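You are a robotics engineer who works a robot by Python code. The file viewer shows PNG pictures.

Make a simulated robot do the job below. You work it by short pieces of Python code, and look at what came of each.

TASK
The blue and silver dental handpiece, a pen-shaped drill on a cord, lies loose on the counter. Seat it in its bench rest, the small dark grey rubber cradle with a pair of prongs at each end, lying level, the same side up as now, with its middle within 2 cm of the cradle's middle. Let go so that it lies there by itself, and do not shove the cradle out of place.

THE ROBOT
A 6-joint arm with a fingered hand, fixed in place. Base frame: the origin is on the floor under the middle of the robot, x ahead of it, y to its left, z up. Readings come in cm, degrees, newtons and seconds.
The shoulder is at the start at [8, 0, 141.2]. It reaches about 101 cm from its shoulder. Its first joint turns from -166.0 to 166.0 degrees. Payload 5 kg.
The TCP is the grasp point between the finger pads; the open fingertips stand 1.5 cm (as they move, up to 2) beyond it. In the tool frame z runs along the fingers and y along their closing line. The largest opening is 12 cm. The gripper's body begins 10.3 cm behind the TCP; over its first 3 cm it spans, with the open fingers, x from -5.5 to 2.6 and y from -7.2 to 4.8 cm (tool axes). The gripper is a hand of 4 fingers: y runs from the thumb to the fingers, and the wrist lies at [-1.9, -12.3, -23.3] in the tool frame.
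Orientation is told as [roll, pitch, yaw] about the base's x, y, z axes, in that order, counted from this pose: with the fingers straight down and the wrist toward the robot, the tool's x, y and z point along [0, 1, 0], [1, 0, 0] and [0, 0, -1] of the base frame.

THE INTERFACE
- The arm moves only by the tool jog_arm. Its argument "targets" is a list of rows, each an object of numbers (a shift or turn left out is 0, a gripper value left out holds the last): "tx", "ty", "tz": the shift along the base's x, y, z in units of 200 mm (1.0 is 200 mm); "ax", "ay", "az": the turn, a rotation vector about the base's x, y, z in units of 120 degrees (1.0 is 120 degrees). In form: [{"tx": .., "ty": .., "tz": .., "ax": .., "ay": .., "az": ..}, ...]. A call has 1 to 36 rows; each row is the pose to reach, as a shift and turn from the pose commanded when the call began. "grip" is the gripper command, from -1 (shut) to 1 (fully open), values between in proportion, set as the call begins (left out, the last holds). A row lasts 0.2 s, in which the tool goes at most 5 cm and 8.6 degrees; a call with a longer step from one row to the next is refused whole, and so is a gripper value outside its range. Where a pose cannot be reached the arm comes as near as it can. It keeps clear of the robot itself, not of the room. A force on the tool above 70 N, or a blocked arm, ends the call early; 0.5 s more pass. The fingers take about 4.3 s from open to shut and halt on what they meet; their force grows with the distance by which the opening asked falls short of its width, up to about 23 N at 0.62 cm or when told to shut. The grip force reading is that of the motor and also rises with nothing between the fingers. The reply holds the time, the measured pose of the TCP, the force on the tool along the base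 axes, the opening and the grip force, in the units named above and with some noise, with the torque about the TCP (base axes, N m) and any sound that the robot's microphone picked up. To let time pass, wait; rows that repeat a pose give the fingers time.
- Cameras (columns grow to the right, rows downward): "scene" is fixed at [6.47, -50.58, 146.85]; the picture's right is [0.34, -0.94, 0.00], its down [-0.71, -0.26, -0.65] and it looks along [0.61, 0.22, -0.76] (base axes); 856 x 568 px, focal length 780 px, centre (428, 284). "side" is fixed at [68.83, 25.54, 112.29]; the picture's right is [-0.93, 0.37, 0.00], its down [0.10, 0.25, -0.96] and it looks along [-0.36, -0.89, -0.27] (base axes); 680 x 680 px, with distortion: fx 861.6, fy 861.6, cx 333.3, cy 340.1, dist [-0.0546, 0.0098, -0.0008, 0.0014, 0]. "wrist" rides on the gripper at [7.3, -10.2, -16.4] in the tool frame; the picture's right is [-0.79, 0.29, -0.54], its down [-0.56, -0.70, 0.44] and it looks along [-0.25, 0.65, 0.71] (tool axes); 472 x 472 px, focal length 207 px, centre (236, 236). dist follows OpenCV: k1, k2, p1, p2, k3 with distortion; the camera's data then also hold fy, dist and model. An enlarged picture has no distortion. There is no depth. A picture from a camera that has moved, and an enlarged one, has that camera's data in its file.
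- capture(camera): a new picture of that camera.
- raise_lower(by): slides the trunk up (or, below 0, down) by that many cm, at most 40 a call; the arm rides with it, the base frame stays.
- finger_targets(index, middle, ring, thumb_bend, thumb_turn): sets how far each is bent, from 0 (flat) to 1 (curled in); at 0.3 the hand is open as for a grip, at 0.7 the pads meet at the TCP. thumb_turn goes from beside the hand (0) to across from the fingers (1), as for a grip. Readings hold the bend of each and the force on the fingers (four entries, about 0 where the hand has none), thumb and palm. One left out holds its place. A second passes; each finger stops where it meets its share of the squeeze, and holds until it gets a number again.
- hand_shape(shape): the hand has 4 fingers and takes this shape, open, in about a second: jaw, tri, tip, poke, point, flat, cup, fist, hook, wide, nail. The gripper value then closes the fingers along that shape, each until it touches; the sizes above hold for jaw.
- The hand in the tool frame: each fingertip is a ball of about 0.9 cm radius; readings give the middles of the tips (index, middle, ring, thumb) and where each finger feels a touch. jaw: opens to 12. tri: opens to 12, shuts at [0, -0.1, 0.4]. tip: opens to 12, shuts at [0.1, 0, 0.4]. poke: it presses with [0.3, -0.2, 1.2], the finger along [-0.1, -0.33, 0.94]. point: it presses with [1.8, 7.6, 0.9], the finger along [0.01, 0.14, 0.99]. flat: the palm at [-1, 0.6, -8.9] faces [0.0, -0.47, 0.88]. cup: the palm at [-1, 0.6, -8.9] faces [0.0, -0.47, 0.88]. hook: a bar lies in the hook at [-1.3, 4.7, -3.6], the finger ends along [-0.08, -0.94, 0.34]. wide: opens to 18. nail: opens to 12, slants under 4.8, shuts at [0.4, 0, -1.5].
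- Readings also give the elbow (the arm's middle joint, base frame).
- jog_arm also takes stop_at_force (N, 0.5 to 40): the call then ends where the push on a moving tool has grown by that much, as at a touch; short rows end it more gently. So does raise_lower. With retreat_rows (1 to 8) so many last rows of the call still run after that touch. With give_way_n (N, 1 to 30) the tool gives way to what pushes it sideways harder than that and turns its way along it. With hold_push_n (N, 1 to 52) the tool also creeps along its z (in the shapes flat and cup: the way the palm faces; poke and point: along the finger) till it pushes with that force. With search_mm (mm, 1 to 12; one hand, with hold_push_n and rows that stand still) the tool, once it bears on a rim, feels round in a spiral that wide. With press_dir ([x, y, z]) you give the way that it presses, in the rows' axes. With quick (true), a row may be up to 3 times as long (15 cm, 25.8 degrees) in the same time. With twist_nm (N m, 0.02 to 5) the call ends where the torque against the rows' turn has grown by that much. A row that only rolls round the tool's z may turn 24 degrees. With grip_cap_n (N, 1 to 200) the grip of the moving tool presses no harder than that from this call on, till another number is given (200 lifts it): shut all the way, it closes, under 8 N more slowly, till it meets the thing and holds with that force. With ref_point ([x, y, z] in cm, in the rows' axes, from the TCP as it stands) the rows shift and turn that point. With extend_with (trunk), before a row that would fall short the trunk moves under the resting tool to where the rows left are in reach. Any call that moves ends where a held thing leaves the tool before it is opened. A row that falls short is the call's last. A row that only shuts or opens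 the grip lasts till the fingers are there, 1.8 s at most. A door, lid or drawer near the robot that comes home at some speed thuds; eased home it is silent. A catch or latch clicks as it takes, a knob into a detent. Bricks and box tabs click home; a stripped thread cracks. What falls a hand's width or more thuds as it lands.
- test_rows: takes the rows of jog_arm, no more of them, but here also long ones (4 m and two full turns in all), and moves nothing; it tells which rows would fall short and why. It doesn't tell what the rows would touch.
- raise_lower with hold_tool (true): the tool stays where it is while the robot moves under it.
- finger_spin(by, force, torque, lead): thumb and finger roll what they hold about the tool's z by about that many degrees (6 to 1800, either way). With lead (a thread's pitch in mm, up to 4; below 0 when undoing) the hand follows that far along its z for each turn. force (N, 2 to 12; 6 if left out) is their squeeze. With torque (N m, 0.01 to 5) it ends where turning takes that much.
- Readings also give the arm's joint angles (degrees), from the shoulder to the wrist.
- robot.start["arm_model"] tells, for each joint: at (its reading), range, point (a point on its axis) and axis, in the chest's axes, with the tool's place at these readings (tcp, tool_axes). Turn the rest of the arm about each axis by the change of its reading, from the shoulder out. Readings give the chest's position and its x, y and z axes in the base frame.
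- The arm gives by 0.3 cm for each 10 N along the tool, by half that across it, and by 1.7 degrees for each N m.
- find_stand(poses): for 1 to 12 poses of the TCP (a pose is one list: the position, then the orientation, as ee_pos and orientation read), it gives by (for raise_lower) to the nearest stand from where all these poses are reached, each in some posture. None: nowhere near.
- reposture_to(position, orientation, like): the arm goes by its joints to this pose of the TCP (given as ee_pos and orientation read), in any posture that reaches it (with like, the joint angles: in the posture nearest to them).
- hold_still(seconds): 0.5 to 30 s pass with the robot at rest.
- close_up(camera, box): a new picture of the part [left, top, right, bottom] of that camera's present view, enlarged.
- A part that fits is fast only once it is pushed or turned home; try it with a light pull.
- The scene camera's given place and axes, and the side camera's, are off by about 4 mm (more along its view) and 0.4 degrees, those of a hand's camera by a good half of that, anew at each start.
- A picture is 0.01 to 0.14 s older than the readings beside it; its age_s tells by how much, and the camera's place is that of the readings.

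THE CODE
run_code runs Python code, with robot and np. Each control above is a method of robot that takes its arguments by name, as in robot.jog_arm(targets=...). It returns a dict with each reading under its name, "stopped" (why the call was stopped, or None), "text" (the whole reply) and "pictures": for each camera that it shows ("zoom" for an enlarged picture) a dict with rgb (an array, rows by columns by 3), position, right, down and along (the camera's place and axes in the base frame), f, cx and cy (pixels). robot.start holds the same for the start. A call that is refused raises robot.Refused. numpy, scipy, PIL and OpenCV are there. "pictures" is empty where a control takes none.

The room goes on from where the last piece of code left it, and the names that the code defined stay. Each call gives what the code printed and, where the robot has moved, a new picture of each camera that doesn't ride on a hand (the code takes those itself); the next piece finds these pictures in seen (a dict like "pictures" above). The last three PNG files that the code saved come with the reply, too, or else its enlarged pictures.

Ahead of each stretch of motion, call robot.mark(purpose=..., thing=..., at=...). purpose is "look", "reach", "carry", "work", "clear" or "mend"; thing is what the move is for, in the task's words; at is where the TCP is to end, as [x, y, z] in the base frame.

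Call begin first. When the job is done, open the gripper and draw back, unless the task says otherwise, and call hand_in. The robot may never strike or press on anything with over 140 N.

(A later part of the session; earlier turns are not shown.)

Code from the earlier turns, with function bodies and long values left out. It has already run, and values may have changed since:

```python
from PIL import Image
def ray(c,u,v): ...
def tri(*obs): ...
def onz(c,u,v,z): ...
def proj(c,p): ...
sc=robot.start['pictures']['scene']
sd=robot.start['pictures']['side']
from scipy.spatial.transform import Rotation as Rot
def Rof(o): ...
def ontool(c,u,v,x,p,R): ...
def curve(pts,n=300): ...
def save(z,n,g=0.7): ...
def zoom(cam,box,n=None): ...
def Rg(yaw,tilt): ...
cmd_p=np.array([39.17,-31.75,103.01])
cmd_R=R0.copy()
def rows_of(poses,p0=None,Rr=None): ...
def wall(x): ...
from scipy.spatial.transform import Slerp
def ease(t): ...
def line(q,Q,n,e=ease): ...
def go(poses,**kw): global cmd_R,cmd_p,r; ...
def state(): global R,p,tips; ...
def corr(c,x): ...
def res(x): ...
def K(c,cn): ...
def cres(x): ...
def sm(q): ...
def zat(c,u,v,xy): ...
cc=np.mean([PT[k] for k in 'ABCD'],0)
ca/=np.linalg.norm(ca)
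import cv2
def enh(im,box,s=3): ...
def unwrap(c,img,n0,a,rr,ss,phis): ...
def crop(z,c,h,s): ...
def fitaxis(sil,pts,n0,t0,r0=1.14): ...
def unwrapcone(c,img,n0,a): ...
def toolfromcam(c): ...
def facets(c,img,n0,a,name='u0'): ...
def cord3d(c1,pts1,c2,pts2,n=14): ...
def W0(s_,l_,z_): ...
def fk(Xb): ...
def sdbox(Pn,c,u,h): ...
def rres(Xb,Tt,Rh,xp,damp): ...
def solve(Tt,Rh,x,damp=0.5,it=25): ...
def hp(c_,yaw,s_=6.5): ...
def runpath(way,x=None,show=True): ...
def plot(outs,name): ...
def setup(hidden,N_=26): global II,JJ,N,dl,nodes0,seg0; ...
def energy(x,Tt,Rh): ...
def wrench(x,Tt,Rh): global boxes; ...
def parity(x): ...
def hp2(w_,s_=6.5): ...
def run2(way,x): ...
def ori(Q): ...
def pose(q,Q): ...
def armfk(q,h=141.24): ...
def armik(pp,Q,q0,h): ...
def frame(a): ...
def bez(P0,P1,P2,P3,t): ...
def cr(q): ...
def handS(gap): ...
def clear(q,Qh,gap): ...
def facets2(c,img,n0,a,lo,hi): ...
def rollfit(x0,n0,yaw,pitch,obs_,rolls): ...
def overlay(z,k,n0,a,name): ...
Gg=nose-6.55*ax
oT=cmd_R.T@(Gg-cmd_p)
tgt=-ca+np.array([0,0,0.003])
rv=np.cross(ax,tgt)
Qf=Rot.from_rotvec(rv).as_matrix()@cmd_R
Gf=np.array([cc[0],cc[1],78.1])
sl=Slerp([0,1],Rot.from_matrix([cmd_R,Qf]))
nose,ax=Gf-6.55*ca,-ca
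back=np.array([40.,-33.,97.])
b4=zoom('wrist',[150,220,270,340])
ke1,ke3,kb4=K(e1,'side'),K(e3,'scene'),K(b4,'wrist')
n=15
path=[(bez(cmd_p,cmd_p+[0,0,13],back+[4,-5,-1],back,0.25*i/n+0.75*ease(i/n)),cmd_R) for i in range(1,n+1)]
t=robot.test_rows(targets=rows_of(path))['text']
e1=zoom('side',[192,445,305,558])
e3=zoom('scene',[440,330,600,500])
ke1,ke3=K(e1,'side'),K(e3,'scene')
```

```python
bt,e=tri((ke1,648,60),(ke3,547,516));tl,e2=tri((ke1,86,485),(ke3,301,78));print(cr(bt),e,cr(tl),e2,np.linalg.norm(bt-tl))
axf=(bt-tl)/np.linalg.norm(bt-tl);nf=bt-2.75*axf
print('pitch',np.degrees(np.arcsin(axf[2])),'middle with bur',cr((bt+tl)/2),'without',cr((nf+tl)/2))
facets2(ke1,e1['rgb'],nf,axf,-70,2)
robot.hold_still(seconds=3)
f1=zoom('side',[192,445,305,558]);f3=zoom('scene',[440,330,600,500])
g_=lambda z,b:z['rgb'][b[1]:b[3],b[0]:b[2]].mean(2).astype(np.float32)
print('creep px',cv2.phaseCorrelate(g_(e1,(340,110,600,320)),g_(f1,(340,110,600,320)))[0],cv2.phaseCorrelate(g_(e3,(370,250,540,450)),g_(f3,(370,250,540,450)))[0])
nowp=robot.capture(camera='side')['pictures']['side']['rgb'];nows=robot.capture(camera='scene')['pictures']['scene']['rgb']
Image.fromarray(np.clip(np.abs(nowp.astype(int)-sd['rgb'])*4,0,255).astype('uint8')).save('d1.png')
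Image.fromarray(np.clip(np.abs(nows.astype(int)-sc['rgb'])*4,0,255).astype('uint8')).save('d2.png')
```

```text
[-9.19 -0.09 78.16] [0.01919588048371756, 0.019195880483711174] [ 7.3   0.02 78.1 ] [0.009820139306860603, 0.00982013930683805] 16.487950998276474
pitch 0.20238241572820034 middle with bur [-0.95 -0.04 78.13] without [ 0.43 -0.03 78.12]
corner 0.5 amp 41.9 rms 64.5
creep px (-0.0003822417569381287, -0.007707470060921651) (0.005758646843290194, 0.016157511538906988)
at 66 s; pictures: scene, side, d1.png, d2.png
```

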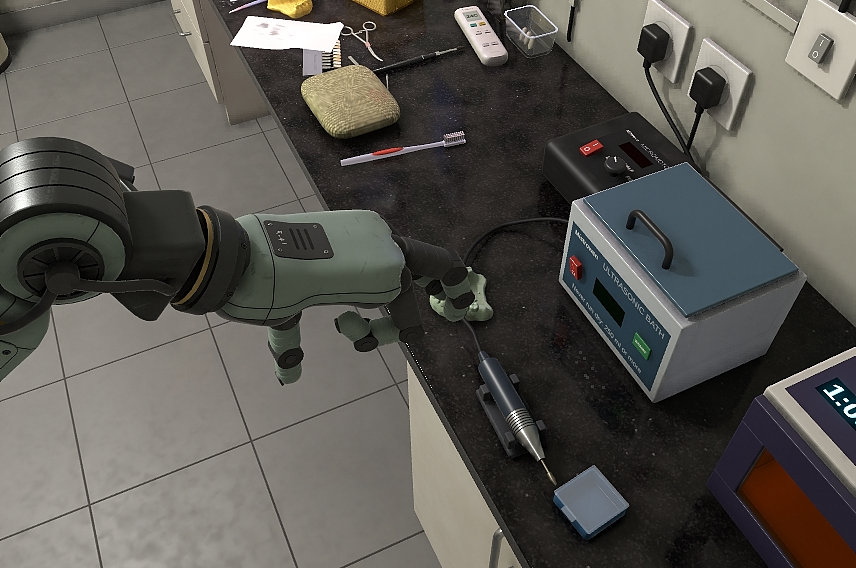

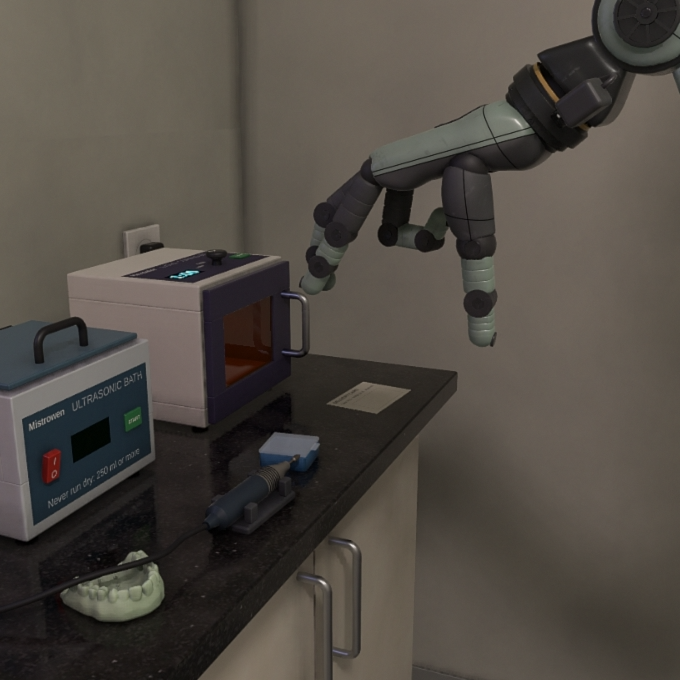

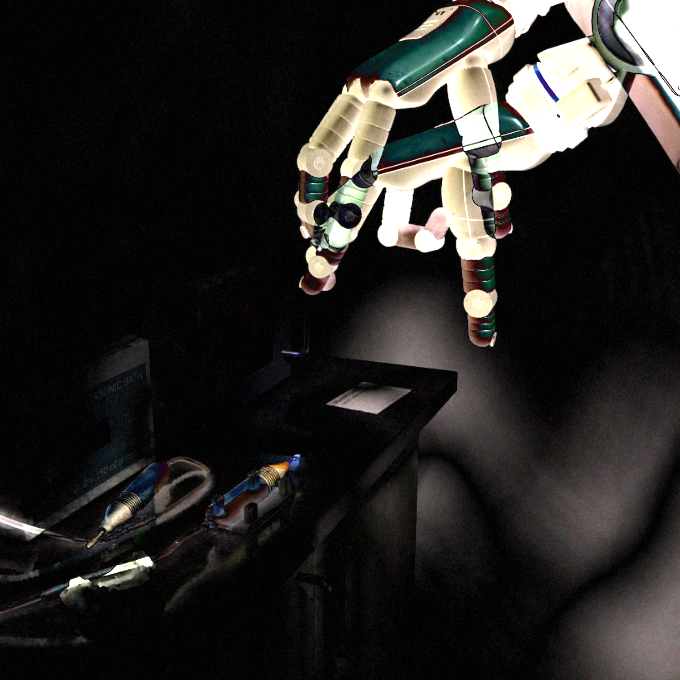

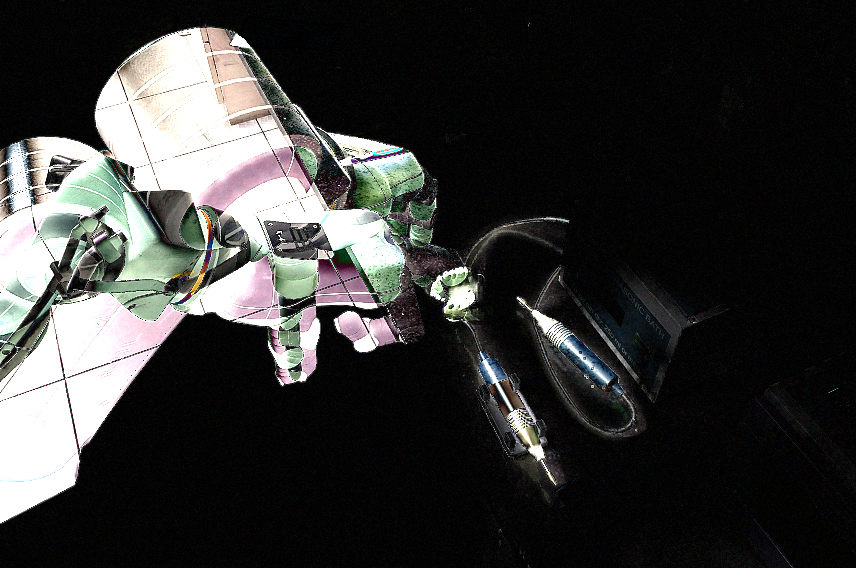

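Request:
hand_in()

```text
Handed in.
```

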